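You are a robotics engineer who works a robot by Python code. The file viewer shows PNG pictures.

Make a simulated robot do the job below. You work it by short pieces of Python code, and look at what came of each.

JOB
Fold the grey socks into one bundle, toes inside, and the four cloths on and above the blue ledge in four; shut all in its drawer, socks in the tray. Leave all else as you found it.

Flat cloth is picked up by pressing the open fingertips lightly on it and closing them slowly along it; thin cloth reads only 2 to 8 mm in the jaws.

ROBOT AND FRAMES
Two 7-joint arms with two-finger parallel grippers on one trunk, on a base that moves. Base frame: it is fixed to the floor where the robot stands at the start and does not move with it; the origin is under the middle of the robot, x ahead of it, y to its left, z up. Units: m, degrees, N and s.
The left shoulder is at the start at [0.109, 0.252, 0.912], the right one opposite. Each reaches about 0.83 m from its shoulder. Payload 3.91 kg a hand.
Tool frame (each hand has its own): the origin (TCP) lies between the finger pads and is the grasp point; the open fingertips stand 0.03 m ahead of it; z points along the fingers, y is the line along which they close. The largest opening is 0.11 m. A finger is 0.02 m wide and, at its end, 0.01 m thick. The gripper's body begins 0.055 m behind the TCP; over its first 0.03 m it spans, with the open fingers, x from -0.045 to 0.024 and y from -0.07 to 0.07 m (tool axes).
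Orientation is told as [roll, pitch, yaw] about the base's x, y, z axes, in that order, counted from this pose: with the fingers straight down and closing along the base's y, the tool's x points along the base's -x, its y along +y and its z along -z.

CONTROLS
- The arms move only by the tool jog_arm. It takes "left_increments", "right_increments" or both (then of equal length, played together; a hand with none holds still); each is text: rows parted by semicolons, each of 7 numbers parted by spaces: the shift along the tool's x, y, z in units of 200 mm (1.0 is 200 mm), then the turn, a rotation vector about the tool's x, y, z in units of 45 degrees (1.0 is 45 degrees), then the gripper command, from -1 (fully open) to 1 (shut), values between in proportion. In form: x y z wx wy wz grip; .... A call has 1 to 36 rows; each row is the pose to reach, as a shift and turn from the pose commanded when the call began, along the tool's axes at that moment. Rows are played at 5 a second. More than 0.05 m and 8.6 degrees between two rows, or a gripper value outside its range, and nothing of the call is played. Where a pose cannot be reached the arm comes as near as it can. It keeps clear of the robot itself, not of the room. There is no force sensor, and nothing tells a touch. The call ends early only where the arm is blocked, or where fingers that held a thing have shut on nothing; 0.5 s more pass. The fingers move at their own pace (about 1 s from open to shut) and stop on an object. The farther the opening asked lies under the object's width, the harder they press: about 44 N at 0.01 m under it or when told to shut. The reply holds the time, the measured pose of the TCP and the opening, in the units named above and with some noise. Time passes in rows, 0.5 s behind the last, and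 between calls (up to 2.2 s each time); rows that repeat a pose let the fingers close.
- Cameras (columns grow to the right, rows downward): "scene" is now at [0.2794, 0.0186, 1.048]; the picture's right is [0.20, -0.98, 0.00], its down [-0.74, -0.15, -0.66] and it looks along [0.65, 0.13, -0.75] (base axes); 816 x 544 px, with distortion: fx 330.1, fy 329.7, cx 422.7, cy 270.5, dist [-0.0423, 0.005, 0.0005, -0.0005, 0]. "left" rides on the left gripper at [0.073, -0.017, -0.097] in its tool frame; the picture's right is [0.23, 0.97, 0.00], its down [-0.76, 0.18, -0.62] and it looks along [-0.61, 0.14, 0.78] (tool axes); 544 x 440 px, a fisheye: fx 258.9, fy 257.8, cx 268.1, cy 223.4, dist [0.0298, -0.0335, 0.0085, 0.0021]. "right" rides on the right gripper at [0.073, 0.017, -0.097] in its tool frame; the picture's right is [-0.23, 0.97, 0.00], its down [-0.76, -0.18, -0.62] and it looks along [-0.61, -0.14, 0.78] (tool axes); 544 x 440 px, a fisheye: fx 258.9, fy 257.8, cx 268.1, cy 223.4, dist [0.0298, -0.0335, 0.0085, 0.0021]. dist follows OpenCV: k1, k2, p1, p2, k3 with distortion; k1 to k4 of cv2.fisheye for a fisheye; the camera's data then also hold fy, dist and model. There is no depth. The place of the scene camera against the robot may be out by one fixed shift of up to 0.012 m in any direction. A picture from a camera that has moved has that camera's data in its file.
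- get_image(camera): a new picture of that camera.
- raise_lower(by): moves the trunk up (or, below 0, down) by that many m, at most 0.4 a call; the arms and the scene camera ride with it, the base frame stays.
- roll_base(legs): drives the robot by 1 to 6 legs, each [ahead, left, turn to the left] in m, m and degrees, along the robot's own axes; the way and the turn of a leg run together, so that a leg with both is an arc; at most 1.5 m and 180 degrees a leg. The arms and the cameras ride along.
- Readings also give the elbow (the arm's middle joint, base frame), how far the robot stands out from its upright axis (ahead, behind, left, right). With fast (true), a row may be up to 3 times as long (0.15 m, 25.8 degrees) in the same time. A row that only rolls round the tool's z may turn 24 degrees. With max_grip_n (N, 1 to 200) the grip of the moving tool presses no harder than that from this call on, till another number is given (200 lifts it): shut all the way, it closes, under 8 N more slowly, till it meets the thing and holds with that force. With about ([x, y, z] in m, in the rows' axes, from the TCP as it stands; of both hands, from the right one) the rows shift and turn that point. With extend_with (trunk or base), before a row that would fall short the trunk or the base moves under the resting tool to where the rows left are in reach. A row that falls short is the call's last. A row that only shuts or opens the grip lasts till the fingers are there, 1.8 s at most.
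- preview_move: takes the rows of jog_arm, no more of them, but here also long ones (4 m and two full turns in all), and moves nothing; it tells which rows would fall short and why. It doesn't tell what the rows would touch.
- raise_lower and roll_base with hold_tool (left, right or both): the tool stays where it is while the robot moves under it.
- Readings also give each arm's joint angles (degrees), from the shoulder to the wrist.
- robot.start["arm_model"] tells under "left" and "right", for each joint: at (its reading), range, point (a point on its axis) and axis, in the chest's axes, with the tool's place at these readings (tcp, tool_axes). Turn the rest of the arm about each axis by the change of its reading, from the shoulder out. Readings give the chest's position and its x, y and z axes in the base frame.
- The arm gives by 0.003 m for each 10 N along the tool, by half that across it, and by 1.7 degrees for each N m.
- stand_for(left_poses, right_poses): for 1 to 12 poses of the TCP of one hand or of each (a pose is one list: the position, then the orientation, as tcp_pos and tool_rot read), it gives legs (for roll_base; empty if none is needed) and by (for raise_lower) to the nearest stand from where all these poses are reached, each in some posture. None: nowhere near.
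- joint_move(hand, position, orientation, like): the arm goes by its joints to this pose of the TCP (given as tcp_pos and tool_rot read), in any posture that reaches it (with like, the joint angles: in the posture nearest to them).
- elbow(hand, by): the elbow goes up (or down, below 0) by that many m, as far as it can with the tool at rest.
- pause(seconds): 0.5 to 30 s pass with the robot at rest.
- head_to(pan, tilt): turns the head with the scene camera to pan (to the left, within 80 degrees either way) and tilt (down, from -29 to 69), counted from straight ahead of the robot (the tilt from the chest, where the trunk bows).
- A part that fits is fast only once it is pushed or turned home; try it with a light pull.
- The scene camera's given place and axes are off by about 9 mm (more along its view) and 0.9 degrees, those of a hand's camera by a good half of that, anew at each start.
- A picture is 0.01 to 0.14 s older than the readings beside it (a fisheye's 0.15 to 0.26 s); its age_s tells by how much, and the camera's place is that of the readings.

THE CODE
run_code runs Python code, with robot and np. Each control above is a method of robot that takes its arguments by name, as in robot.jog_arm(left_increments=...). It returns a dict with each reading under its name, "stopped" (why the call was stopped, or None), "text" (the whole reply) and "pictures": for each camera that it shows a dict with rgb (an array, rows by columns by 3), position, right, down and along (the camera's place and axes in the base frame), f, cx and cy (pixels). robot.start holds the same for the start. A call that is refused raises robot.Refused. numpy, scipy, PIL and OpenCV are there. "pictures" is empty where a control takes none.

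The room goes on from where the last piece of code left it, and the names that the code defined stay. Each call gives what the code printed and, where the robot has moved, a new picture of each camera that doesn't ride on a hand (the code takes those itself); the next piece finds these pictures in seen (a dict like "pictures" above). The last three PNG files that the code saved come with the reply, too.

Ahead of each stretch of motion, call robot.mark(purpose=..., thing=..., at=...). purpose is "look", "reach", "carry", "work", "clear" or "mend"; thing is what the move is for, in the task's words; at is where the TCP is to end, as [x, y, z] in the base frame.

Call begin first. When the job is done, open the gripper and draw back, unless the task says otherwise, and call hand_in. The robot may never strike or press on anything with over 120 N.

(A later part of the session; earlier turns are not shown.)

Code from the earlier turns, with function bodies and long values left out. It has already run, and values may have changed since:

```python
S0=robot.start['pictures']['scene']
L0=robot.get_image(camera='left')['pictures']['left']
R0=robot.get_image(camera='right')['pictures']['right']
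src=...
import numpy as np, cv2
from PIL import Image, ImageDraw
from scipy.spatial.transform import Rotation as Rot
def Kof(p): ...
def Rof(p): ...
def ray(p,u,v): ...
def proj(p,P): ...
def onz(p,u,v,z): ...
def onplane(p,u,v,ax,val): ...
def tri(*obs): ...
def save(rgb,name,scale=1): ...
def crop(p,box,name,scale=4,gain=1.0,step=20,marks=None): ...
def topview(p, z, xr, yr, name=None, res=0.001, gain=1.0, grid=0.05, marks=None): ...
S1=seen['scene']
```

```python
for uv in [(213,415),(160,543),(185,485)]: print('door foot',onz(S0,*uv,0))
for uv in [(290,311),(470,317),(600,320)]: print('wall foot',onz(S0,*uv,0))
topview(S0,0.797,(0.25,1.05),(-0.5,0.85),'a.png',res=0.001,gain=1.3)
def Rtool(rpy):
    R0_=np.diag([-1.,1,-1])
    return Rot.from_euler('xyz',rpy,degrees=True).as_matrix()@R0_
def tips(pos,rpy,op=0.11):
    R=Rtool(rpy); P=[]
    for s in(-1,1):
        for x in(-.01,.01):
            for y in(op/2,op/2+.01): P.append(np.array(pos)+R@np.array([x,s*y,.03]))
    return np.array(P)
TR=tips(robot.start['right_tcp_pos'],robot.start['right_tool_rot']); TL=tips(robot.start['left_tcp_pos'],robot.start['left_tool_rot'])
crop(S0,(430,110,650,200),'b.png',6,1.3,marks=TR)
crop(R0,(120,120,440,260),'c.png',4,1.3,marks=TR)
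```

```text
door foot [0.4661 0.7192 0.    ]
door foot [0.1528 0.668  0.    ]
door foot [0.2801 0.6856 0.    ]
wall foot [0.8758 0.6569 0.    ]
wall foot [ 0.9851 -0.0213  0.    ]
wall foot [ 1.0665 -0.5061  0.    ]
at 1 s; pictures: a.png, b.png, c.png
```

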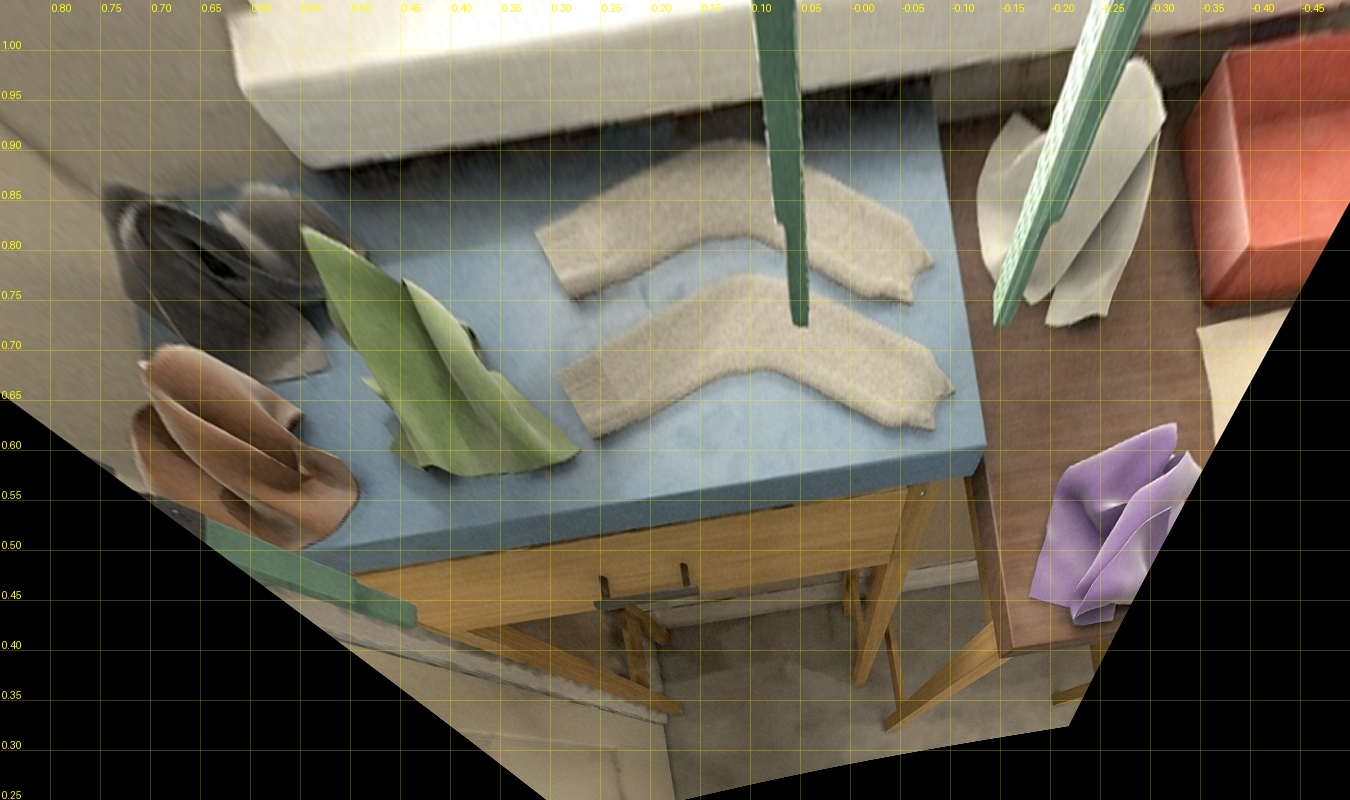

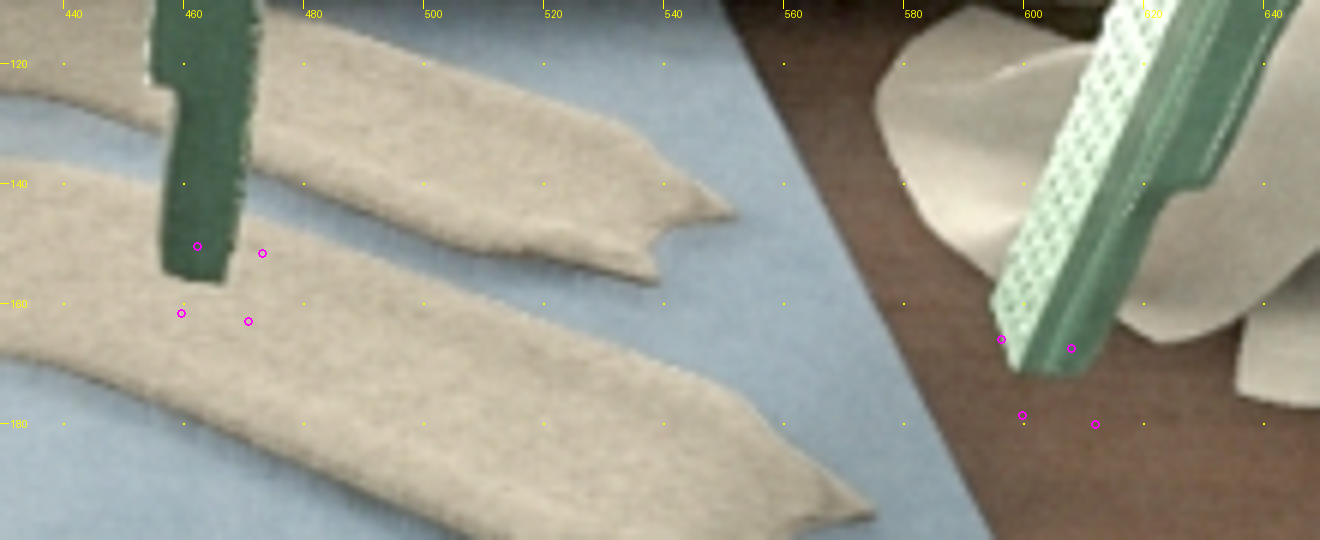

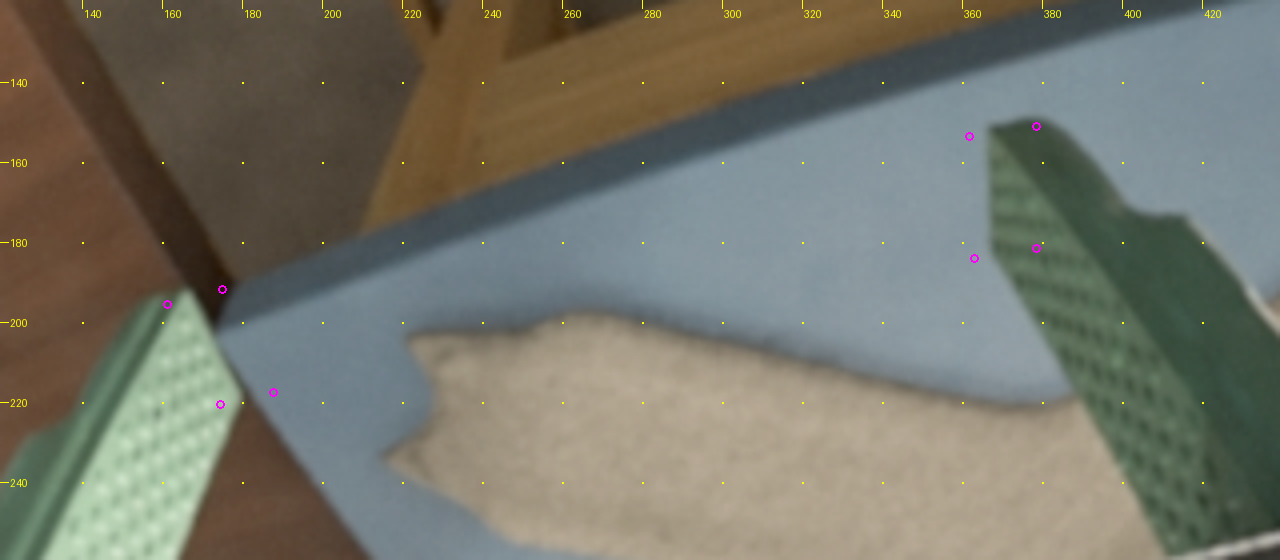

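```python
src2=r'''
AM=robot.start['arm_model']
def Rtool(rpy): return Rot.from_euler('xyz',rpy,degrees=True).as_matrix()@np.diag([-1.,1,-1])
def rpy_of(R): return Rot.from_matrix(R@np.diag([-1.,1,-1])).as_euler('xyz',degrees=True)
def fk_chest(h,q):
    m=AM[h]; R=np.eye(3); t=np.zeros(3); pts=[]; axs=[]
    for i in range(7):
        p=np.array(m['point'][i]); a=np.array(m['axis'][i]); a=a/np.linalg.norm(a)
        pts.append(R@p+t); axs.append(R@a)
        Ri=Rot.from_rotvec(a*np.radians(q[i]-m['at'][i])).as_matrix()
        t=R@(p-Ri@p)+t; R=R@Ri
    return R@np.array(m['tcp'])+t, R@np.array(m['tool_axes']).T, np.array(pts), np.array(axs)
def fk(h,q,st):
    C=np.array(st['chest axes']).T; c=np.array(st['chest position'])
    p,R,pts,axs=fk_chest(h,q)
    return C@p+c, C@R, pts@C.T+c, axs@C.T
'''
open('kin.py','w').write(src2); exec(src2)
for h in('left','right'):
    p,R,pts,axs=fk(h,robot.start[h+'_joint angles'],robot.start); print(p,rpy_of(R)); print(pts)
    print(np.linalg.norm(pts[3]-pts[1]),np.linalg.norm(pts[5]-pts[3]))
p,R,pts,axs=fk_chest('left',[0]*7); print('zero',p,R,pts,axs,sep='\n')
for z in(0.6,0.8,1.0,1.1,1.2,1.3,1.4,1.5,1.6):
    r=robot.stand_for(left_poses=[[1.2,0.25,z,0,-90,0]],right_poses=[[1.2,-0.25,z,0,-90,0]])
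    print(z,r['text'])
```

```text
[0.4088 0.4273 0.858 ] [ 0.0241  0.0303 -0.2267]
[[0.1089 0.1823 0.9116]
 [0.1089 0.2523 0.9116]
 [0.1177 0.3517 0.9153]
 [0.1655 0.5807 0.9365]
 [0.2541 0.5482 0.977 ]
 [0.4089 0.4272 1.048 ]
 [0.4089 0.4272 0.993 ]]
0.3341254722562337 0.30864505454556407
[ 0.5546 -0.0267  0.9225] [ 0.1486 -0.2666 -0.3384]
[[ 0.1089 -0.1817  0.9116]
 [ 0.1089 -0.2517  0.9116]
 [ 0.1979 -0.273   0.9516]
 [ 0.4112 -0.2933  1.0477]
 [ 0.4737 -0.2167  1.076 ]
 [ 0.5537 -0.0273  1.1124]
 [ 0.554  -0.0271  1.0574]]
0.33414840770938814 0.30859641448724007
zero
[ 0.02   0.252 -0.83 ]
[[-1.      0.0001  0.0002]
 [ 0.0001  1.     -0.    ]
 [-0.0002 -0.0001 -1.    ]]
[[ 0.02    0.182   0.    ]
 [ 0.02    0.252   0.    ]
 [ 0.02    0.252  -0.0999]
 [ 0.0501  0.252  -0.3328]
 [ 0.0201  0.252  -0.431 ]
 [ 0.0201  0.252  -0.64  ]
 [ 0.0201  0.252  -0.6949]]
[[ 0.     -1.      0.    ]
 [ 1.      0.     -0.    ]
 [-0.      0.0001  1.    ]
 [-0.0001 -1.      0.0001]
 [-0.0001  0.0001  1.    ]
 [-0.0001 -1.      0.    ]
 [-0.0002  0.      1.    ]]
0.6 legs: None
by: None
0.8 legs: [[0.375, 0.15, 0.0]]
by: 0.0
1.0 legs: [[0.525, 0.225, 0.0], [0.0, 0.0, 15.0]]
by: 0.2
1.1 legs: [[0.525, 0.225, 0.0], [0.0, 0.0, 15.0]]
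by: 0.2
1.2 legs: [[0.45, 0.225, 0.0], [0.0, 0.0, -15.0]]
by: 0.2
1.3 legs: [[0.45, 0.225, 0.0]]
by: 0.3
1.4 legs: [[0.45, 0.225, 0.0]]
by: 0.3
1.5 legs: None
by: None
1.6 legs: None
by: None
at 1 s; pictures: scene
```

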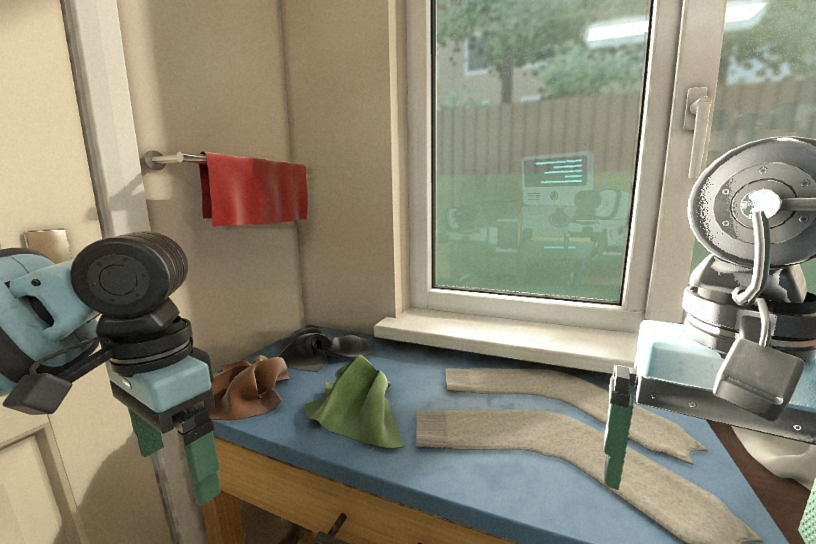

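```python
robot.mark(purpose='look',thing='room for the drawer in front of the robot',at=[0.5545,-0.0267,0.9223])
r=robot.head_to(pan=0,tilt=85)
S2=r['pictures']['scene']; print(r['head pan, tilt'],{k:v for k,v in S2.items() if k!='rgb'})
topview(S2,0.0,(-0.5,1.0),(-0.9,0.9),'a.png',res=0.002,gain=1.5,grid=0.1)
```

```text
Traceback (most recent call last):
  File "code8", line 4, in <module>
    S2=r['pictures']['scene']; print(r['head pan, tilt'],{k:v for k,v in S2.items() if k!='rgb'})
       ~~~~~~~~~~~~~^^^^^^^^^
KeyError: 'scene'
at 3 s; pictures: scene
```

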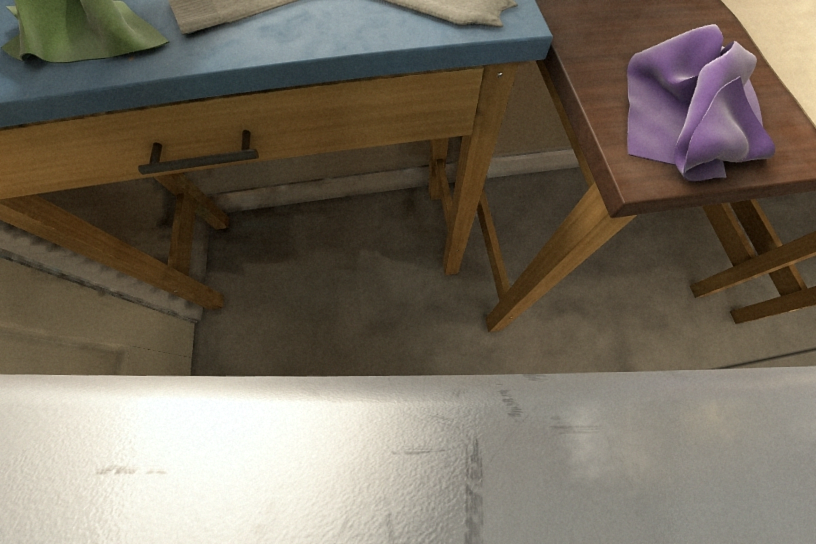

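```python
print(r['text']); S2=seen['scene']; print({k:v for k,v in S2.items() if k!='rgb'})
crop(S2,(100,0,580,200),'a.png',3,1.4)
crop(S0,(0,170,120,290),'b.png',8,1.4,marks=TL,step=10)
crop(S1,(110,400,250,520),'c.png',8,1.4,marks=TL,step=10)
```

```text
time: 3.1
left_tcp_pos: [0.4087, 0.4272, 0.8577]
left_tool_rot: [0.1, 0.0, -0.2]
left_opening: 0.1099
left_joint angles: [153.6, 84.5, -88.5, 119.9, 104.7, -109.9, 37.8]
left_elbow: [0.165, 0.58, 0.9359]
right_tcp_pos: [0.5545, -0.0267, 0.9224]
right_tool_rot: [0.2, -0.3, -0.3]
right_opening: 0.1099
right_joint angles: [154.8, 12.3, -89.9, 77.4, -68.0, 99.8, -112.6]
right_elbow: [0.411, -0.293, 1.0479]
trunk travel left (down, up): [-0.173, 0.341]
robot x, y, heading: [-0.001, -0.0001, -0.1]
stands out: [0.6, 0.32, 0.65, 0.36]
chest position: [0.0937, 0.0003, 0.9246]
chest axes: [[0.7597, 0.0, -0.6503], [0.0, 1.0, 0.0], [0.6503, 0.0, 0.7597]]
head pan, tilt: [0.0, 68.7]
{'position': array([ 0.2518, -0.    ,  1.0201]), 'right': array([ 0.0002, -1.    ,  0.    ]), 'down': array([-0.932 , -0.0002, -0.3625]), 'along': array([ 0.3625,  0.0001, -0.932 ]), 'f': 330.1, 'cx': 422.7, 'cy': 270.5, 'fy': 329.7, 'dist': array([-0.0423,  0.005 ,  0.0005, -0.0005,  0.    ]), 'model': 'radial', 'age_s': 0.017}
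at 3 s; pictures: a.png, b.png, c.png
```

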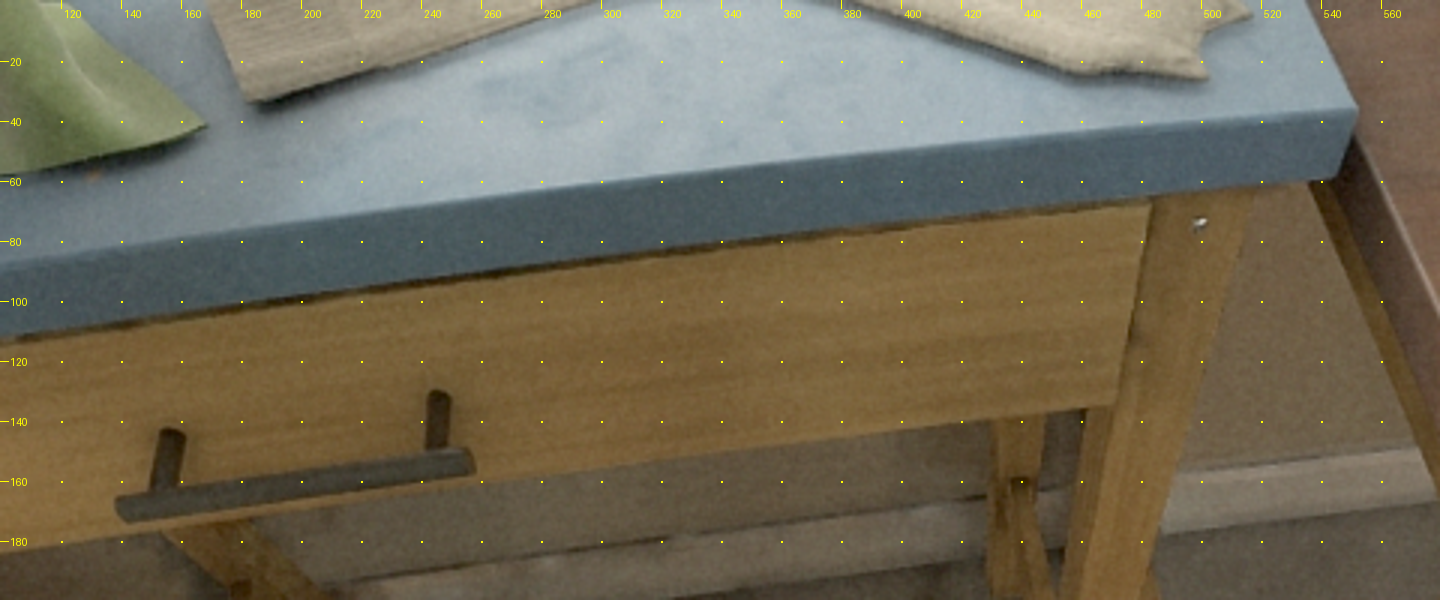

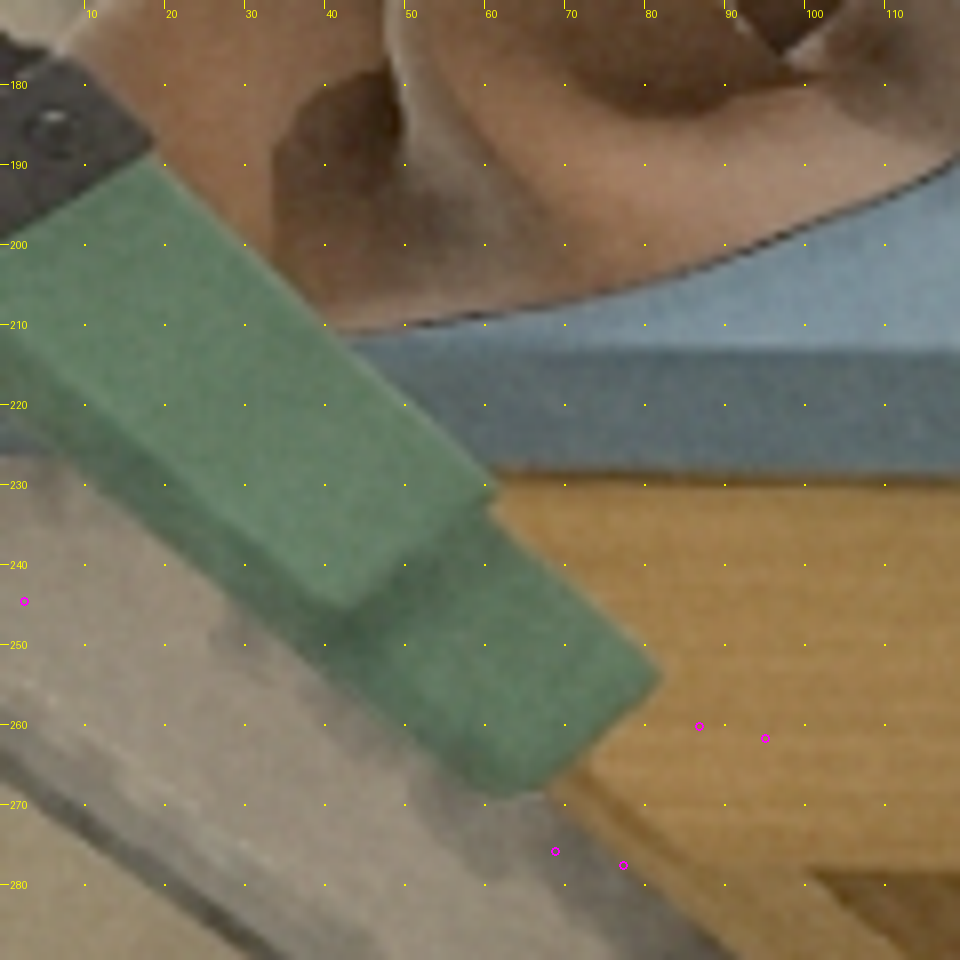

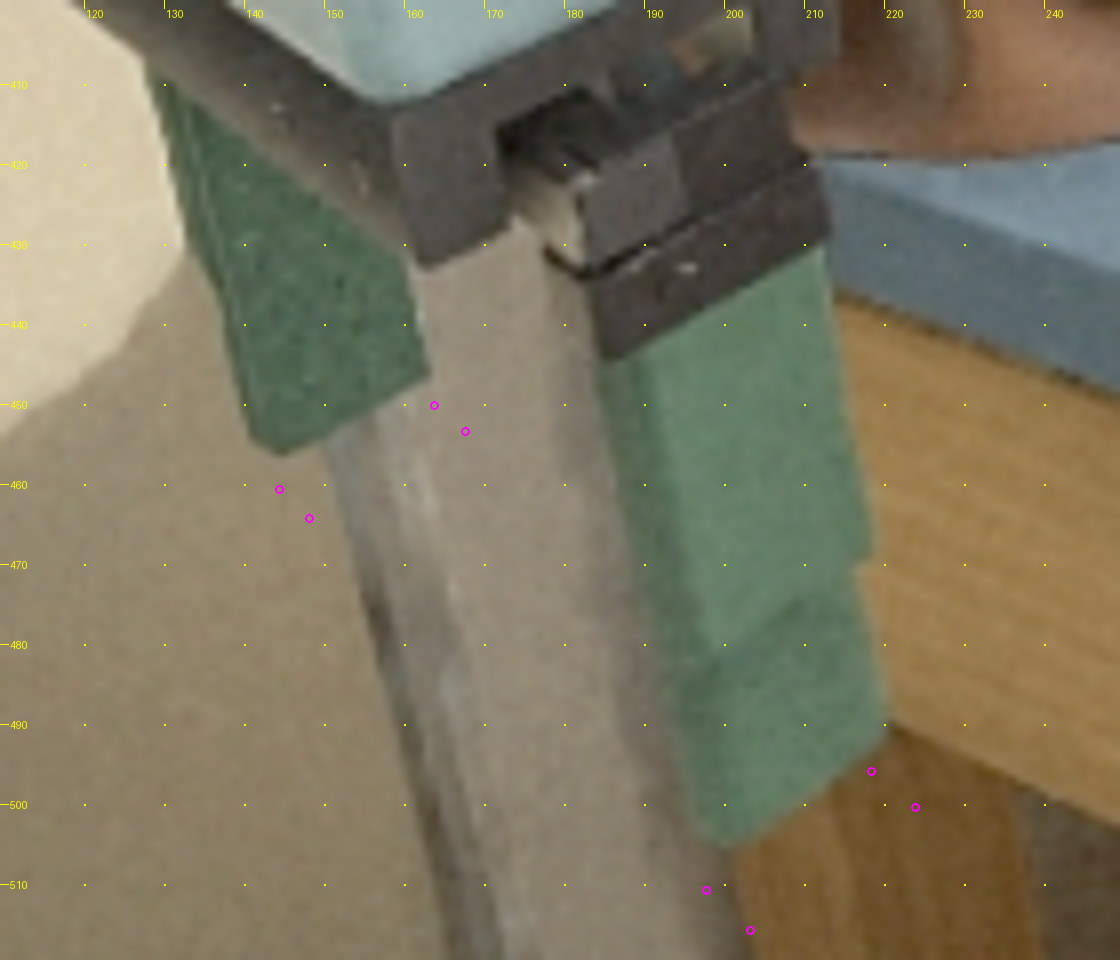

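```python
src3=r'''
from scipy.optimize import least_squares
CAL={'scene':np.zeros(6),'left':np.zeros(6),'right':np.zeros(6),'shift':np.zeros(3)}
def corr(p,cam,cal=None):
    cal=cal or CAL
    if 'raw' in p: p=p['raw']
    q=dict(p); R=Rof(p); U,_,Vt=np.linalg.svd(R); R=U@Vt; c=cal[cam]
    q['position']=np.array(p['position'])+R.T@c[:3]+(cal['shift'] if cam=='scene' else 0)
    R2=Rot.from_rotvec(c[3:]).as_matrix().T@R
    q['right'],q['down'],q['along']=R2; q['raw']=p; q['cam']=cam
    return q
'''
open('cal.py','w').write(src3); exec(src3)
PICS={'S0':(S0,'scene'),'S1':(S1,'scene'),'S2':(S2,'scene'),'L0':(L0,'left'),'R0':(R0,'right')}
# name: (zkind, obs)
PTS={
'corner':('top',[('S0',607,224.5),('R0',174,202.5),('S2',551.5,35.5)]),
'cornerlow':(None,[('S0',598.5,241),('R0',178,190),('S2',544.5,58.5)]),
'toea':('cloth',[('S0',561.5,211.5),('R0',221,204),('S2',502.5,25.5)]),
'toeb':('cloth',[('S0',575,195),('R0',215,234),('S2',517,4.5)]),
'toec':('cloth',[('S0',539,156),('R0',267.5,277)]),
'cuffa':('cloth',[('S0',295,183),('R0',503.5,152),('S1',416.5,445),('S2',183,33)]),
'cuffb':('cloth',[('S0',292,156.5),('R0',508.5,192)]),
'green':('top',[('S0',283,187.5),('R0',509.5,144),('S1',402.5,445.5),('S2',168.5,41.5)]),
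'speck':('top',[('S0',250.5,195.5),('R0',527,127),('S1',371.5,448),('S2',131,58)]),
'postL':(None,[('S0',245,260),('R0',498,80),('L0',164,207),('S2',157,144.5)]),
'postR':(None,[('S0',321,262),('R0',444,88.5),('S2',246,131.5)]),
'barL':(None,[('S0',223.5,279.5),('R0',504,57.5),('L0',171,183.5),('S2',139.5,169)]),
'barR':(None,[('S0',325,282),('R0',433,66),('L0',78,181.5),('S2',257,153)]),
'gtop':(None,[('S0',205,105),('S1',360,354.5)]),
'brown':('cloth',[('S0',130.5,155),('S1',288,378.5)]),
'screw':(None,[('S0',554.5,246),('S2',499.5,74)]),
'drawerlow':(None,[('S0',523,291),('S2',470.5,134.5),('R0',237,153)][:2]),
}
st0=robot.start
# fingertip obs: (pic, hand, state, side, face(0 inner,1 outer), xsign, u, v)
TIP=[('S0','left',st0,-1,1,-1,82.5,253.5),('S0','left',st0,-1,1,1,63,269.5),('S1','left',st0,-1,1,-1,221,491.5),('S1','left',st0,-1,1,1,200,506),
('S1','left',st0,1,0,-1,163.5,446),('S1','left',st0,1,0,1,144,456.5),
('S0','right',st0,1,1,1,456.5,155),('S0','right',st0,1,0,1,467,156.5),('S0','right',st0,-1,0,1,599,171.5),('S0','right',st0,-1,1,1,610,172),('S0','right',st0,-1,0,-1,594.5,160),
('R0','right',st0,1,0,1,366.5,151),('R0','right',st0,1,0,-1,367,182),('R0','right',st0,-1,0,1,166,191),('R0','right',st0,-1,0,-1,180,218),
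('L0','left',st0,-1,0,1,164,153),('L0','left',st0,-1,0,-1,163,181),('L0','left',st0,1,0,1,358,193),('L0','left',st0,1,0,-1,346.5,217)]
def bundle(extra=None):
    names=list(PTS); X0=[tri(*[(PICS[o[0]][0],o[1],o[2]) for o in PTS[n][1]])[0] for n in names]
    def unpack(x):
        cal={'scene':x[0:6],'left':x[6:12],'right':x[12:18],'shift':x[18:21]}
        return cal,x[21],x[22:26],{'left':x[26:29],'right':x[29:32]},x[32:].reshape(-1,3)
    def res(x):
        cal,h,fg,ae,X=unpack(x); r=[]
        P={k:corr(v[0],v[1],cal) for k,v in PICS.items()}
        for k in P:
            if PICS[k][1]!='scene': P[k]['position']=P[k]['position']+ae[PICS[k][1]]
        for n,Xi in zip(names,X):
            for k,u,v in PTS[n][1]: r+=list((proj(P[k],Xi)[0]-[u,v])/0.8)
            if PTS[n][0]=='top': r.append((Xi[2]-h)/0.001)
            if PTS[n][0]=='cloth': r.append((Xi[2]-h-0.003)/0.002)
            if PTS[n][0]=='floor': r.append(Xi[2]/0.002)
        for k,hd,st,s,f,xs,u,v in TIP:
            Q=np.array(st[hd+'_tcp_pos'])+ae[hd]+Rtool(st[hd+'_tool_rot'])@np.array([xs*(.01+fg[0]),s*(st[hd+'_opening']/2+fg[1]+f*(.01+fg[2])),.03+fg[3]])
            r+=list((proj(P[k],Q)[0]-[u,v])/1.3)
        r+=list(cal['scene']/np.r_[.004,.004,.007,[.009]*3])+list(cal['shift']/.005)
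        for c in('left','right'): r+=list(cal[c]/np.r_[.0025,.0025,.004,[.0055]*3])+list(ae[c]/.002)
        r+=list(fg/[.001,.003,.003,.002])
        if extra: r+=extra(cal,h,dict(zip(names,X)))
        return np.array(r)
    x0=np.r_[np.zeros(21),0.797,np.zeros(10),np.ravel(X0)]
    s=least_squares(res,x0,loss='soft_l1',x_scale=0.005)
    cal,h,fg,ae,X=unpack(s.x); cov=np.linalg.inv(s.jac.T@s.jac)
    print('rms',np.sqrt(np.mean(s.fun**2)),'h',h,'+-',np.sqrt(cov[21,21]),'finger',fg,'arm',ae)
    for k,v in cal.items(): print(k,v[:3],np.degrees(v[3:]))
    return cal,h,dict(zip(names,X))
cal,h,X=bundle()
for n,v in X.items(): print(n,v)
```

```text
rms 0.4969026784207104 h 0.7835927796557302 +- 0.003666448577380826 finger [-0.0004  0.001  -0.0008 -0.0013] arm {'left': array([0.0008, 0.0015, 0.0034]), 'right': array([-0.001 , -0.0012, -0.0019])}
scene [-0.0011  0.0045 -0.0008] [-0.1689  0.5954  0.5084]
left [0.0029 0.0004 0.0026] [-0.1699  0.1804 -0.1546]
right [0.0011 0.0006 0.0076] [ 0.1323  0.2793 -0.2607]
shift [ 0.0011 -0.001  -0.0023] []
corner [ 0.6115 -0.146   0.7839]
cornerlow [ 0.6092 -0.1464  0.759 ]
toea [ 0.6242 -0.0932  0.7861]
toeb [ 0.6628 -0.1141  0.7862]
toec [ 0.7524 -0.0719  0.7867]
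cuffa [0.6168 0.2551 0.7875]
cuffb [0.6836 0.293  0.7864]
green [0.6093 0.2716 0.7837]
speck [0.5858 0.3064 0.7832]
postL [0.5436 0.3273 0.698 ]
postR [0.5584 0.2149 0.7007]
barL [0.5055 0.3372 0.6993]
barR [0.5268 0.1968 0.6984]
gtop [0.6831 0.4033 0.8561]
brown [0.6478 0.5508 0.7863]
screw [ 0.6298 -0.1039  0.7222]
drawerlow [ 0.6094 -0.0779  0.6388]
at 3 s; pictures: none, as the robot has not moved
```

```python
CAL.update(cal); H=0.784
cS0=corr(S0,'scene'); cS1=corr(S1,'scene'); cS2=corr(S2,'scene'); cL0=corr(L0,'left'); cR0=corr(R0,'right')
E=np.array([onz(cS0,u,v,H) for u,v in[(607,224.5),(500,221.5),(400,219),(300,216.5),(200,214.5),(100,213)]]+[onz(cL0,451,267,H)])
print(E); k=np.polyfit(E[:6,1],E[:6,0],1); print(np.degrees(np.arctan(k[0])))
src4=r'''
def Rz(d): return Rot.from_euler('z',d,degrees=True).as_matrix()
def B(p): return np.array(p,float)@Rz(TH).T+O
def W(p): return (np.array(p,float)-O)@Rz(TH)
def wz(p,u,v,z=None): return W(onz(p,u,v,H if z is None else z))
def wplane(p,u,v,ax,val):
    o,d=ray(p,u,v); o=W(o); d=d@Rz(TH); return o+d*(val-o[ax])/d[ax]
def wtri(*obs):
    X,e=tri(*obs); return W(X).round(4),e
def tv(p,name=None,ar=(-0.05,0.42),br=(-0.05,0.9),z=None,res=0.0007,gain=1.2,grid=0.05,marks=None,lines=None):
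    z=H+0.002 if z is None else z
    xs=np.arange(ar[1],ar[0],-res); ys=np.arange(br[1],br[0],-res)
    X,Y=np.meshgrid(xs,ys,indexing='ij')
    uv=proj(p,B(np.stack([X.ravel(),Y.ravel(),np.full(X.size,z)],1))).astype(np.float32)
    a=cv2.remap(p['rgb'],uv[:,0].reshape(X.shape),uv[:,1].reshape(X.shape),cv2.INTER_CUBIC)
    if gain!=1: a=(255*(a/255.)**(1/gain)).astype(np.uint8)
    im=Image.fromarray(a); d=ImageDraw.Draw(im,'RGBA')
    if grid:
      for x in np.arange(np.ceil(ar[0]/grid-1e-6)*grid,ar[1],grid):
        r=(ar[1]-x)/res; d.line([(0,r),(im.width,r)],fill=(255,255,0,50)); d.text((2,r-11),'a%.2f'%x,fill=(255,255,0,255))
      for y in np.arange(np.ceil(br[0]/grid-1e-6)*grid,br[1],grid):
        c=(br[1]-y)/res; d.line([(c,0),(c,im.height)],fill=(255,255,0,50)); d.text((c+2,2),'b%.2f'%y,fill=(255,255,0,255))
    if marks is not None:
        for m in marks:
            c=(br[1]-m[1])/res; r=(ar[1]-m[0])/res; d.ellipse([c-4,r-4,c+4,r+4],outline=(255,0,255,255),width=2)
    if lines is not None:
        for L in lines: d.line([((br[1]-m[1])/res,(ar[1]-m[0])/res) for m in L],fill=(255,0,255,200))
    if name: im.save(name)
    return im
'''
open('wf.py','w').write(src4); exec(src4)
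TH=-np.degrees(np.arctan(k[0])); O=np.array([np.polyval(k,-0.146),-0.146,0]); print(TH,O)
print(W(E))
for n in('barL','barR','postL','postR','drawerlow','screw','cornerlow'): print(n,W(X[n]))
print('back corner',wz(cS1,307,324.5),'wall side',wz(cS1,250,352),wz(cS0,100,117))
print('door foot',wz(cS0,213,415,0),wz(cS0,160,543,0),wz(cS2,197,322,0),wz(cS2,192,372,0))
print('table leg',wz(cS2,493,331,0),'ledge legs',wz(cS2,452,273,0),wz(cS2,222,307,0),'stool',wz(cS2,737,322,0))
print('sill',wtri((cS0,220,78),(cS1,373.5,325)),wtri((cS0,226,92.5),(cS1,374.5,335.5)))
print('robot',W([0,0,0]),'elbow',W(st0['left_elbow']))
print('rail mount',wplane(cS1,153,160,1,0.89))
tv(cS0,'a.png'); tv(cS1,'b.png')
```

```text
[[ 0.612  -0.1464  0.784 ]
 [ 0.5923 -0.0181  0.784 ]
 [ 0.5742  0.1009  0.784 ]
 [ 0.5566  0.2223  0.784 ]
 [ 0.5381  0.3489  0.784 ]
 [ 0.5181  0.4833  0.784 ]
 [ 0.4855  0.6783  0.784 ]]
-8.454166209662004
8.454166209662004 [ 0.6114 -0.146   0.    ]
[[ 0.0005 -0.0005  0.784 ]
 [-0.0002  0.1293  0.784 ]
 [-0.0005  0.2497  0.784 ]
 [-0.0001  0.3724  0.784 ]
 [ 0.0002  0.5003  0.784 ]
 [ 0.0002  0.6362  0.784 ]
 [-0.0034  0.8338  0.784 ]]
barL [-0.0338  0.4935  0.6993]
barR [-0.0334  0.3515  0.6984]
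postL [0.0025 0.4781 0.698 ]
postR [0.0006 0.3648 0.7007]
drawerlow [0.008  0.0677 0.6388]
screw [0.0244 0.039  0.7222]
cornerlow [-0.0022 -0.0001  0.759 ]
back corner [0.3802 0.8406 0.784 ] wall side [0.1997 0.8488 0.784 ] [0.2793 0.8419 0.784 ]
door foot [-0.0156  0.8665  0.    ] [-0.3309  0.8668  0.    ] [-0.0122  0.8607  0.    ] [-0.1657  0.8644  0.    ]
table leg [-0.184 -0.054  0.   ] ledge legs [0.0247 0.0352 0.    ] [0.0253 0.7833 0.    ] stool [-0.2882 -0.8528  0.    ]
sill (array([0.344 , 0.6144, 0.827 ]), array([0., 0.])) (array([0.3411, 0.6118, 0.8021]), array([0.0005, 0.0005]))
robot [-0.5833  0.2343  0.    ] elbow [-0.3349  0.7837  0.9359]
rail mount [0.0871 0.89   1.1856]
at 3 s; pictures: a.png, b.png
```

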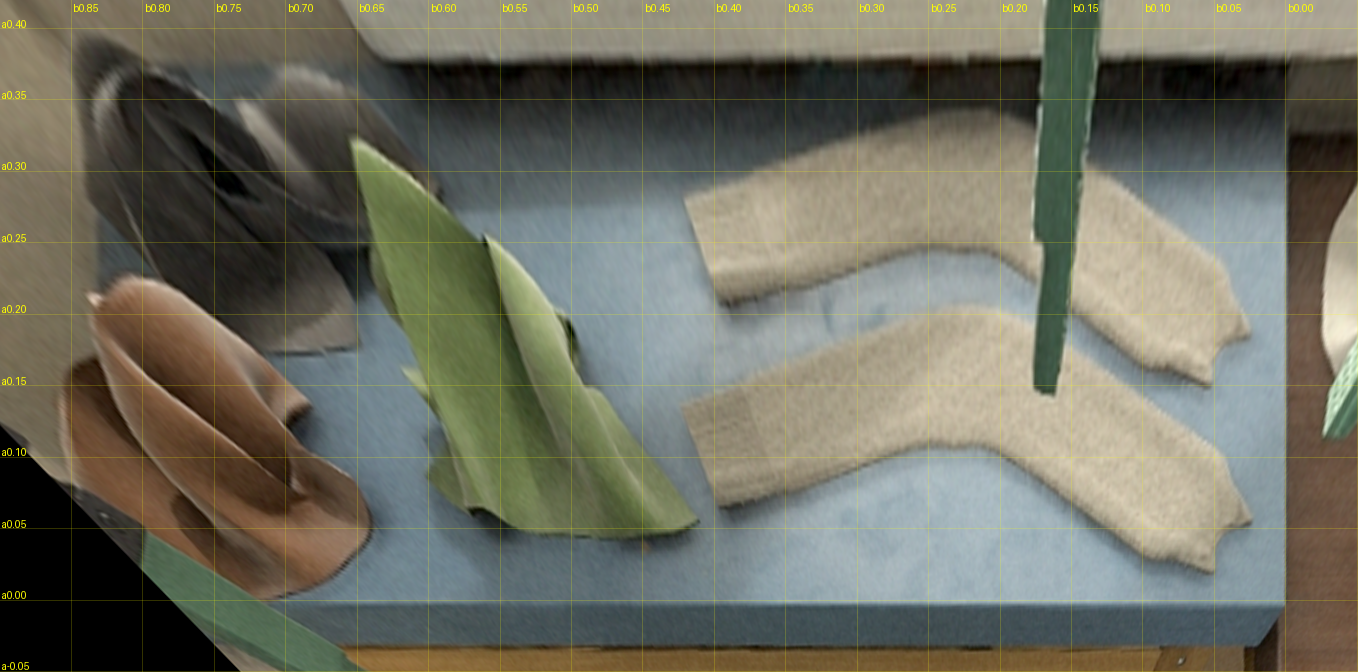

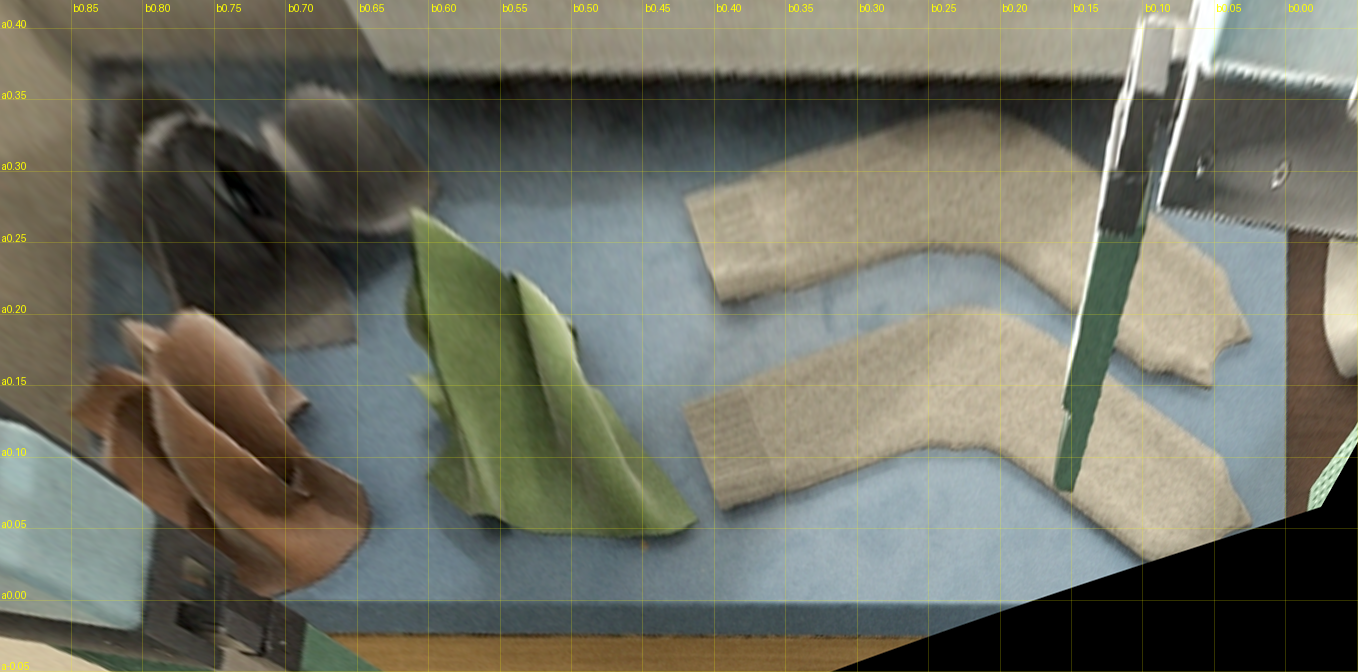

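```python
crop(S1,(0,130,220,430),'a.png',4,1.0)
for uv in[(26,232),(66,229),(70,255)]: print(wplane(cS1,*uv,1,0.866))
for b in(0.78,0.80):
    print(b,[wplane(cS1,*uv,1,b) for uv in[(179,156),(206,152),(305,165),(212,225.5),(306,219),(202,217.5)]])
print(wplane(cS1,153,160,1,0.85))
```

```text
[-0.0956  0.866   1.0797]
[-0.0557  0.866   1.0798]
[-0.0575  0.866   1.0436]
0.78 [array([0.0608, 0.78  , 1.1824]), array([0.1065, 0.78  , 1.1933]), array([0.348 , 0.78  , 1.1927]), array([0.1007, 0.78  , 1.0732]), array([0.338 , 0.78  , 1.0699]), array([0.0849, 0.78  , 1.0875])]
0.8 [array([0.074, 0.8  , 1.185]), array([0.1214, 0.8   , 1.1964]), array([0.3721, 0.8   , 1.1957]), array([0.1155, 0.8   , 1.0717]), array([0.3617, 0.8   , 1.0683]), array([0.099 , 0.8   , 1.0866])]
[0.0636 0.85   1.181 ]
at 3 s; pictures: a.png
```

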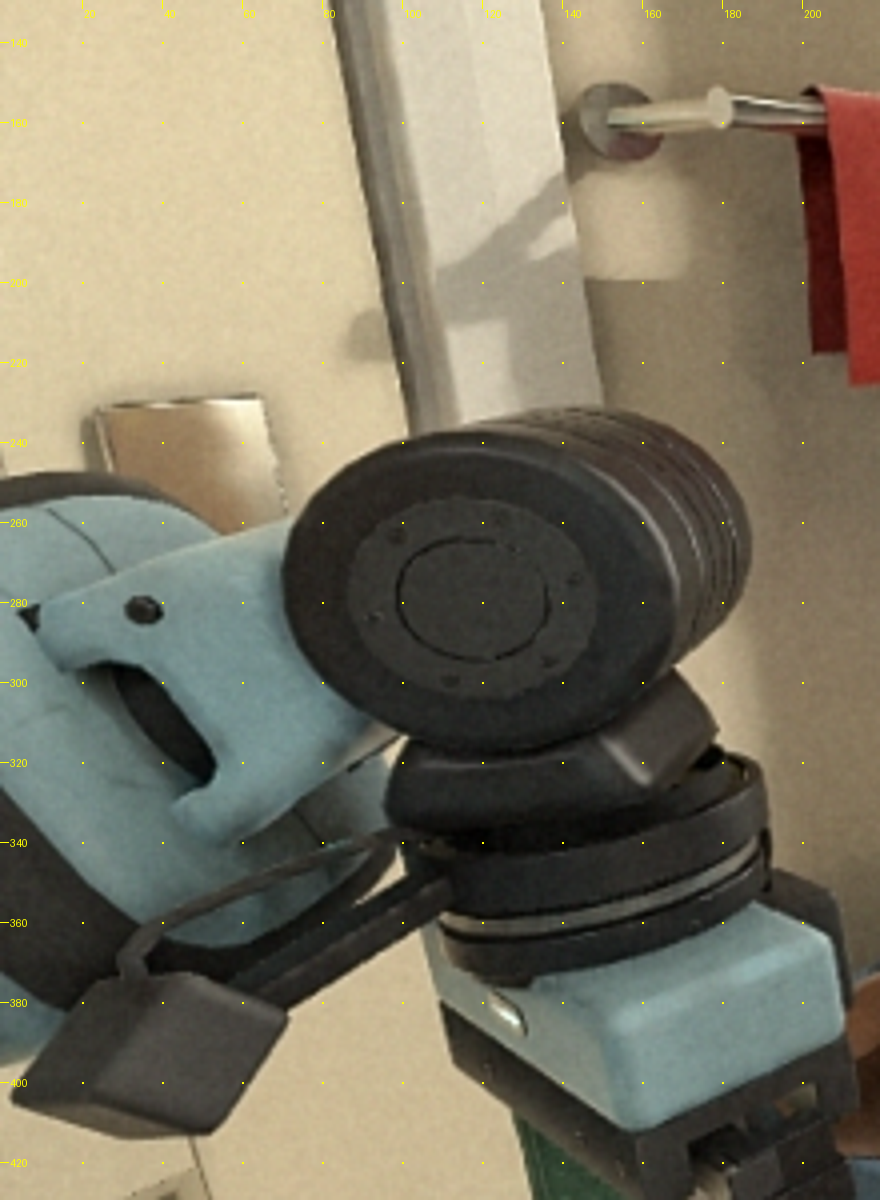

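```python
src5=r'''
from scipy.spatial.transform import Slerp
def RW(yaw=0,tilt=0,tdir=0):
    """tool rotation (base frame): yaw about vertical in ledge frame, then fingers leaned by tilt toward direction tdir"""
    d=np.array([np.cos(np.radians(tdir)),np.sin(np.radians(tdir)),0]); ax=np.cross([0,0,-1.],d)
    return Rz(TH)@Rot.from_rotvec(ax*np.radians(tilt)).as_matrix()@Rz(yaw)@np.diag([-1.,1,-1])
def ik(h,p,R,st,q0,elb=None,we=0.02,it=150):
    q=np.array(q0,float); lim=np.array(AM[h]['range']); lo=lim[:,0]+2; hi=lim[:,1]-2
    for i in range(it):
        t,Rt,pts,axs=fk(h,q,st)
        e=np.r_[p-t,0.3*Rot.from_matrix(R@Rt.T).as_rotvec()]
        J=np.vstack([np.cross(axs,t-pts).T,0.3*axs.T])
        Jp=J.T@np.linalg.inv(J@J.T+1e-4*np.eye(6)); dq=Jp@e
        if elb is not None:
            Je=np.cross(axs,pts[3]-pts).T; Je[:,3:]=0
            N=np.eye(7)-np.linalg.pinv(J)@J; dq+=N@(Je.T@(elb-pts[3]))*3*(i<it-20)
        m=np.abs(dq).max()
        if m>0.15: dq*=0.15/m
        q=np.clip(q+np.degrees(dq),lo,hi)
        if elb is None and np.linalg.norm(e)<1e-4: break
    t,Rt,pts,axs=fk(h,q,st)
    return q,np.linalg.norm(p-t),np.degrees(Rot.from_matrix(R@Rt.T).magnitude()),W(pts[3]),W(pts[5])
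ST={}; CMD={}; GR={'left':-1.,'right':-1.}
def upd(r,sync=()):
    for k,v in r.items():
        if k not in('pictures','text'): ST[k]=v
    for h in sync: CMD[h]=(np.array(ST[h+'_tcp_pos'],float),Rtool(ST[h+'_tool_rot']))
def gof(w): return float(np.clip(1-2*w/0.11,-1,1))
def show():
    for h in('left','right'):
        Rm=Rtool(ST[h+'_tool_rot']); pw=W(ST[h+'_tcp_pos'])
        print(h,'tcp',pw,'err',(pw-W(CMD[h][0])).round(4),'z-axis',(Rm[:,2]@Rz(TH)).round(2),'open',ST[h+'_opening'],'elbow',W(ST[h+'_elbow']).round(3),'q',np.round(ST[h+'_joint angles']).astype(int).tolist())
    print('t',ST['time'],'chest',W(ST['chest position']).round(3),'stopped',ST['stopped'])
def wp(p=None,R=None,w=None,n=None,v=None): return dict(p=None if p is None else B(p),R=R,w=w,n=n,v=v)
def plan(L=None,Rr=None,v=0.04,dang=7.5,smooth=0):
    seqs={h:s for h,s in(('left',L),('right',Rr)) if s}
    N=max(len(s) for s in seqs.values()); cur={h:(CMD[h][0].copy(),CMD[h][1].copy(),GR[h]) for h in seqs}; out={h:[] for h in seqs}
    for i in range(N):
        tg={}; n=1
        for h,s in seqs.items():
            k=s[i] if i<len(s) and s[i] is not None else wp()
            p=cur[h][0] if k['p'] is None else k['p']; R=cur[h][1] if k['R'] is None else k['R']; g=cur[h][2] if k['w'] is None else gof(k['w'])
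            tg[h]=(p,R,g); ang=np.degrees(Rot.from_matrix(cur[h][1].T@R).magnitude())
            n=max(n,int(np.ceil(np.linalg.norm(p-cur[h][0])/(k['v'] or v)-1e-6)),int(np.ceil(ang/dang-1e-6)),k['n'] or 1)
        for h in seqs:
            p0,R0,g0=cur[h]; p,R,g=tg[h]; rv=Rot.from_matrix(R0.T@R).as_rotvec()
            for j in range(1,n+1):
                s=j/n; out[h].append((p0+(p-p0)*s,R0@Rot.from_rotvec(rv*s).as_matrix(),g0+(g-g0)*s))
            cur[h]=tg[h]
    for _ in range(smooth):
        for h in out:
            P=np.array([CMD[h][0]]+[o[0] for o in out[h]]); Q=P.copy(); Q[1:-1]=.25*P[:-2]+.5*P[1:-1]+.25*P[2:]
            out[h]=[(q,o[1],o[2]) for q,o in zip(Q[1:],out[h])]
    return out
def rows(h,seq):
    p0,R0=CMD[h]
    return '; '.join(' '.join('%.5f'%x for x in np.r_[R0.T@(p-p0)/0.2,np.degrees(Rot.from_matrix(R0.T@R).as_rotvec())/45,np.clip(g,-1,1)]) for p,R,g in seq)
def check(out,prev=True,st=None):
    st=st or ST
    for h,seq in out.items():
        q=st[h+'_joint angles']; worst=0; eb=[]
        for p,R,g in seq:
            q,e,ea,el,wr=ik(h,p,R,st,q,it=40); worst=max(worst,e); eb.append(el)
        eb=np.array(eb); print(h,len(seq),'rows; model: worst',round(worst,4),'elbow b max',eb[:,1].max().round(3),'z min',eb[:,2].min().round(3),'end elbow',el.round(3),'q',q.round().astype(int).tolist())
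    if prev:
        n=len(next(iter(out.values()))); idx=list(range(n)) if n<=36 else list(np.linspace(0,n-1,36).round().astype(int))
        print(robot.preview_move(**{h+'_increments':rows(h,[s[i] for i in idx]) for h,s in out.items()})['text'][:900])
def play(out,quiet=False,**kw):
    n=len(next(iter(out.values()))); k=int(np.ceil(n/36)); step=int(np.ceil(n/k))
    for i in range(0,n,step):
        r=robot.jog_arm(**{h+'_increments':rows(h,s[i:i+step]) for h,s in out.items()},**kw); upd(r)
        for h,s in out.items():
            e=s[i:i+step][-1]; CMD[h]=(e[0].copy(),e[1].copy()); GR[h]=e[2]
        extra=[l for l in r['text'].split('\n') if l.split(':')[0] not in ST]
        if extra: print('NOTE',extra)
        if r['stopped']:
            print('STOPPED',r['stopped']); upd(r,sync=list(out)); break
    if not quiet: show()
    return r
def go(L=None,Rr=None,v=0.04,smooth=0,dang=7.5,quiet=False,**kw): return play(plan(L,Rr,v,dang,smooth),quiet,**kw)
def mark(purpose,thing,p): robot.mark(purpose=purpose,thing=thing,at=[float(x) for x in B(p).round(4)])
def pic(cam): return corr(robot.get_image(camera=cam)['pictures'][cam],cam)
'''
open('mot.py','w').write(src5); exec(src5)
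upd(r,sync=('left','right')); show()
for tilt in(45,55):
  for p in([-0.10,0.42,0.76],[-0.044,0.42,0.706]):
    for elb in([-0.4,0.6,0.6],[-0.4,0.75,0.8]):
        print(tilt,p,ik('left',B(p),RW(-90,tilt,0),ST,ST['left_joint angles'],B(elb)))
out=plan([wp([-0.10,0.42,0.76],RW(-90,50,0),0.04)]); check(out)
```

```text
left tcp [-0.1163  0.5968  0.8577] err [0. 0. 0.] z-axis [ 0.  0. -1.] open 0.1099 elbow [-0.335  0.784  0.936] q [154, 84, -88, 120, 105, -110, 38]
right tcp [-0.0388  0.1264  0.9224] err [0. 0. 0.] z-axis [ 0.01  0.   -1.  ] open 0.1099 elbow [-0.22  -0.116  1.048] q [155, 12, -90, 77, -68, 100, -113]
t 3.1 chest [-0.491  0.221  0.925] stopped None
45 [-0.1, 0.42, 0.76] (array([  63.8956,   37.2072,  -21.8113,  142.    ,   20.4703, -113.    ,
        -38.3883]), np.float64(0.05680811316467724), np.float64(6.00735390150355), array([-0.2784,  0.6385,  0.6731]), array([-0.1792,  0.4234,  0.871 ]))
45 [-0.1, 0.42, 0.76] (array([  86.7586,   59.2136,  -48.3581,  142.    ,   35.0712, -106.2103,
        -11.5456]), np.float64(0.06358993112855565), np.float64(11.710968172601472), array([-0.2491,  0.7171,  0.7947]), array([-0.1767,  0.4299,  0.8815]))
45 [-0.044, 0.42, 0.706] (array([  53.2586,   21.9055,  -13.0407,  140.4735,    5.5916, -106.0059,
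        -59.7697]), np.float64(2.220446049250313e-16), np.float64(1.886108021051607e-14), array([-0.3253,  0.5701,  0.6144]), array([-0.1783,  0.4199,  0.8404]))
45 [-0.044, 0.42, 0.706] (array([ 79.9255,  56.6094, -50.1861, 140.4746,  25.0233, -94.2279,
       -18.0955]), np.float64(1.6653345369377348e-16), np.float64(7.108157774844674e-15), array([-0.2578,  0.709 ,  0.7673]), array([-0.1784,  0.4199,  0.8404]))
55 [-0.1, 0.42, 0.76] (array([  49.0155,   22.7803,  -14.3506,  142.    ,   -1.708 , -110.6169,
        -59.4615]), np.float64(0.08752046527076647), np.float64(15.78589781952749), array([-0.3471,  0.5776,  0.6095]), array([-0.1923,  0.4179,  0.8236]))
55 [-0.1, 0.42, 0.76] (array([  84.475 ,   62.7981,  -55.2561,  142.    ,   18.5399, -102.735 ,
         -9.2978]), np.float64(0.09278010743814118), np.float64(15.831872555095007), array([-0.265 ,  0.7299,  0.798 ]), array([-0.1831,  0.4358,  0.8438]))
55 [-0.044, 0.42, 0.706] (array([ 46.3544,  23.0784, -14.1606, 142.    ,  -2.4436, -93.22  ,
       -58.6697]), np.float64(0.005286833456383201), np.float64(0.8208277005069061), array([-0.3608,  0.5813,  0.6071]), array([-0.1962,  0.4199,  0.8123]))
55 [-0.044, 0.42, 0.706] (array([ 73.9676,  57.126 , -51.2641, 142.    ,   9.4285, -90.5211,
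       -16.5678]), np.float64(0.005366409494447087), np.float64(0.8198051989019494), array([-0.2747,  0.7132,  0.7547]), array([-0.1958,  0.4205,  0.813 ]))
left 13 rows; model: worst 0.0871 elbow b max 0.783 z min 0.925 end elbow [-0.237  0.734  0.925] q [138, 66, -107, 142, 33, -92, 11]
left hand would fall short: row 7, 8, 9, 10, 11, 12, 13 (row 7: joint 4 at its end (1 is at the shoulder); short by 0.003 m and 1.0 degrees; the last pose is in reach with the trunk moved by 0.1 m; with extend_with the robot looks for a place from which the rows are in reach)
at 3 s; pictures: scene
```

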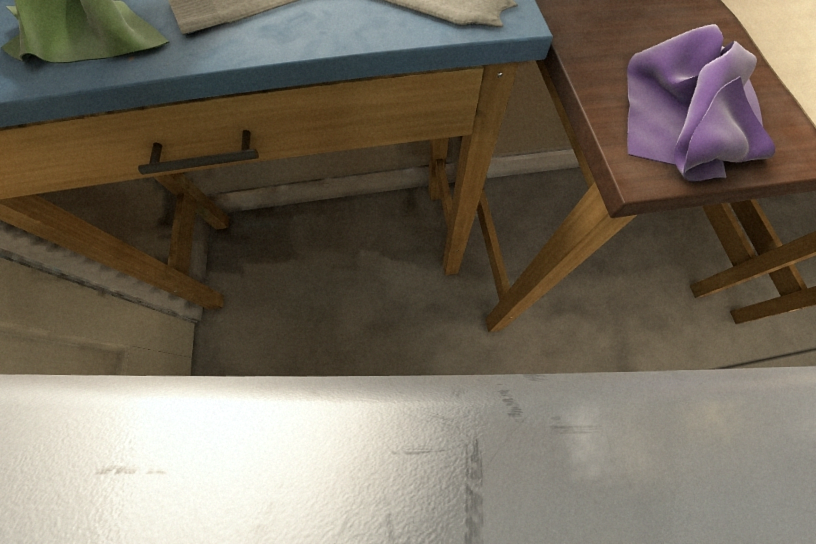

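```python
out=plan([wp([-0.095,0.43,0.84],RW(-60,15,0),0.04)]); check(out)
pv=robot.preview_move(left_increments=rows('left',out['left']))
if 'short' not in pv['text']:
    mark('reach','the drawer handle',[-0.095,0.43,0.84]); play(out)
    r=robot.raise_lower(by=0.2,hold_tool='both'); upd(r,sync=('left','right')); print(r['text']); show()
    r=robot.head_to(pan=20,tilt=48); upd(r)
```

```text
left 8 rows; model: worst 0.0 elbow b max 0.78 z min 0.941 end elbow [-0.23   0.722  0.972] q [150, 63, -89, 132, 94, -95, 17]
every row is in reach
left tcp [-0.0954  0.4296  0.8406] err [-0.0004 -0.0004  0.0006] z-axis [ 0.26 -0.   -0.97] open 0.0399 elbow [-0.229  0.722  0.97 ] q [149, 63, -87, 132, 94, -95, 17]
right tcp [-0.0389  0.1266  0.9224] err [-0.0001  0.0002  0.    ] z-axis [ 0.01  0.   -1.  ] open 0.1099 elbow [-0.22  -0.116  1.048] q [155, 12, -90, 77, -68, 100, -113]
t 5.1 chest [-0.491  0.221  0.925] stopped None
time: 8.7
left_tcp_pos: [0.454, 0.2652, 0.8397]
left_tool_rot: [12.7, -7.5, -52.3]
left_opening: 0.0399
left_joint angles: [120.4, 58.8, -108.1, 125.4, 65.6, -72.6, 20.3]
left_elbow: [0.2662, 0.5219, 1.1041]
right_tcp_pos: [0.5539, -0.0262, 0.9216]
right_tool_rot: [0.3, -0.3, -0.4]
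right_opening: 0.1099
right_joint angles: [128.2, 11.7, -102.9, 78.6, -79.2, 80.7, -114.6]
right_elbow: [0.3981, -0.2908, 1.154]
trunk travel left (down, up): [-0.373, 0.141]
robot x, y, heading: [-0.001, -0.0001, -0.1]
stands out: [0.6, 0.3, 0.59, 0.36]
chest position: [0.0521, 0.0002, 1.1181]
chest axes: [[0.8734, 0.0, -0.4869], [0.0, 1.0, 0.0], [0.4869, 0.0, 0.8734]]
head pan, tilt: [0.0, 68.8]
left tcp [-0.0953  0.4299  0.8397] err [0. 0. 0.] z-axis [ 0.25 -0.   -0.97] open 0.0399 elbow [-0.243  0.711  1.104] q [120, 59, -108, 125, 66, -73, 20]
right tcp [-0.0393  0.127   0.9216] err [0. 0. 0.] z-axis [ 0.01  0.   -1.  ] open 0.1099 elbow [-0.232 -0.112  1.154] q [128, 12, -103, 79, -79, 81, -115]
t 8.7 chest [-0.532  0.227  1.118] stopped None
at 10 s; pictures: scene
```

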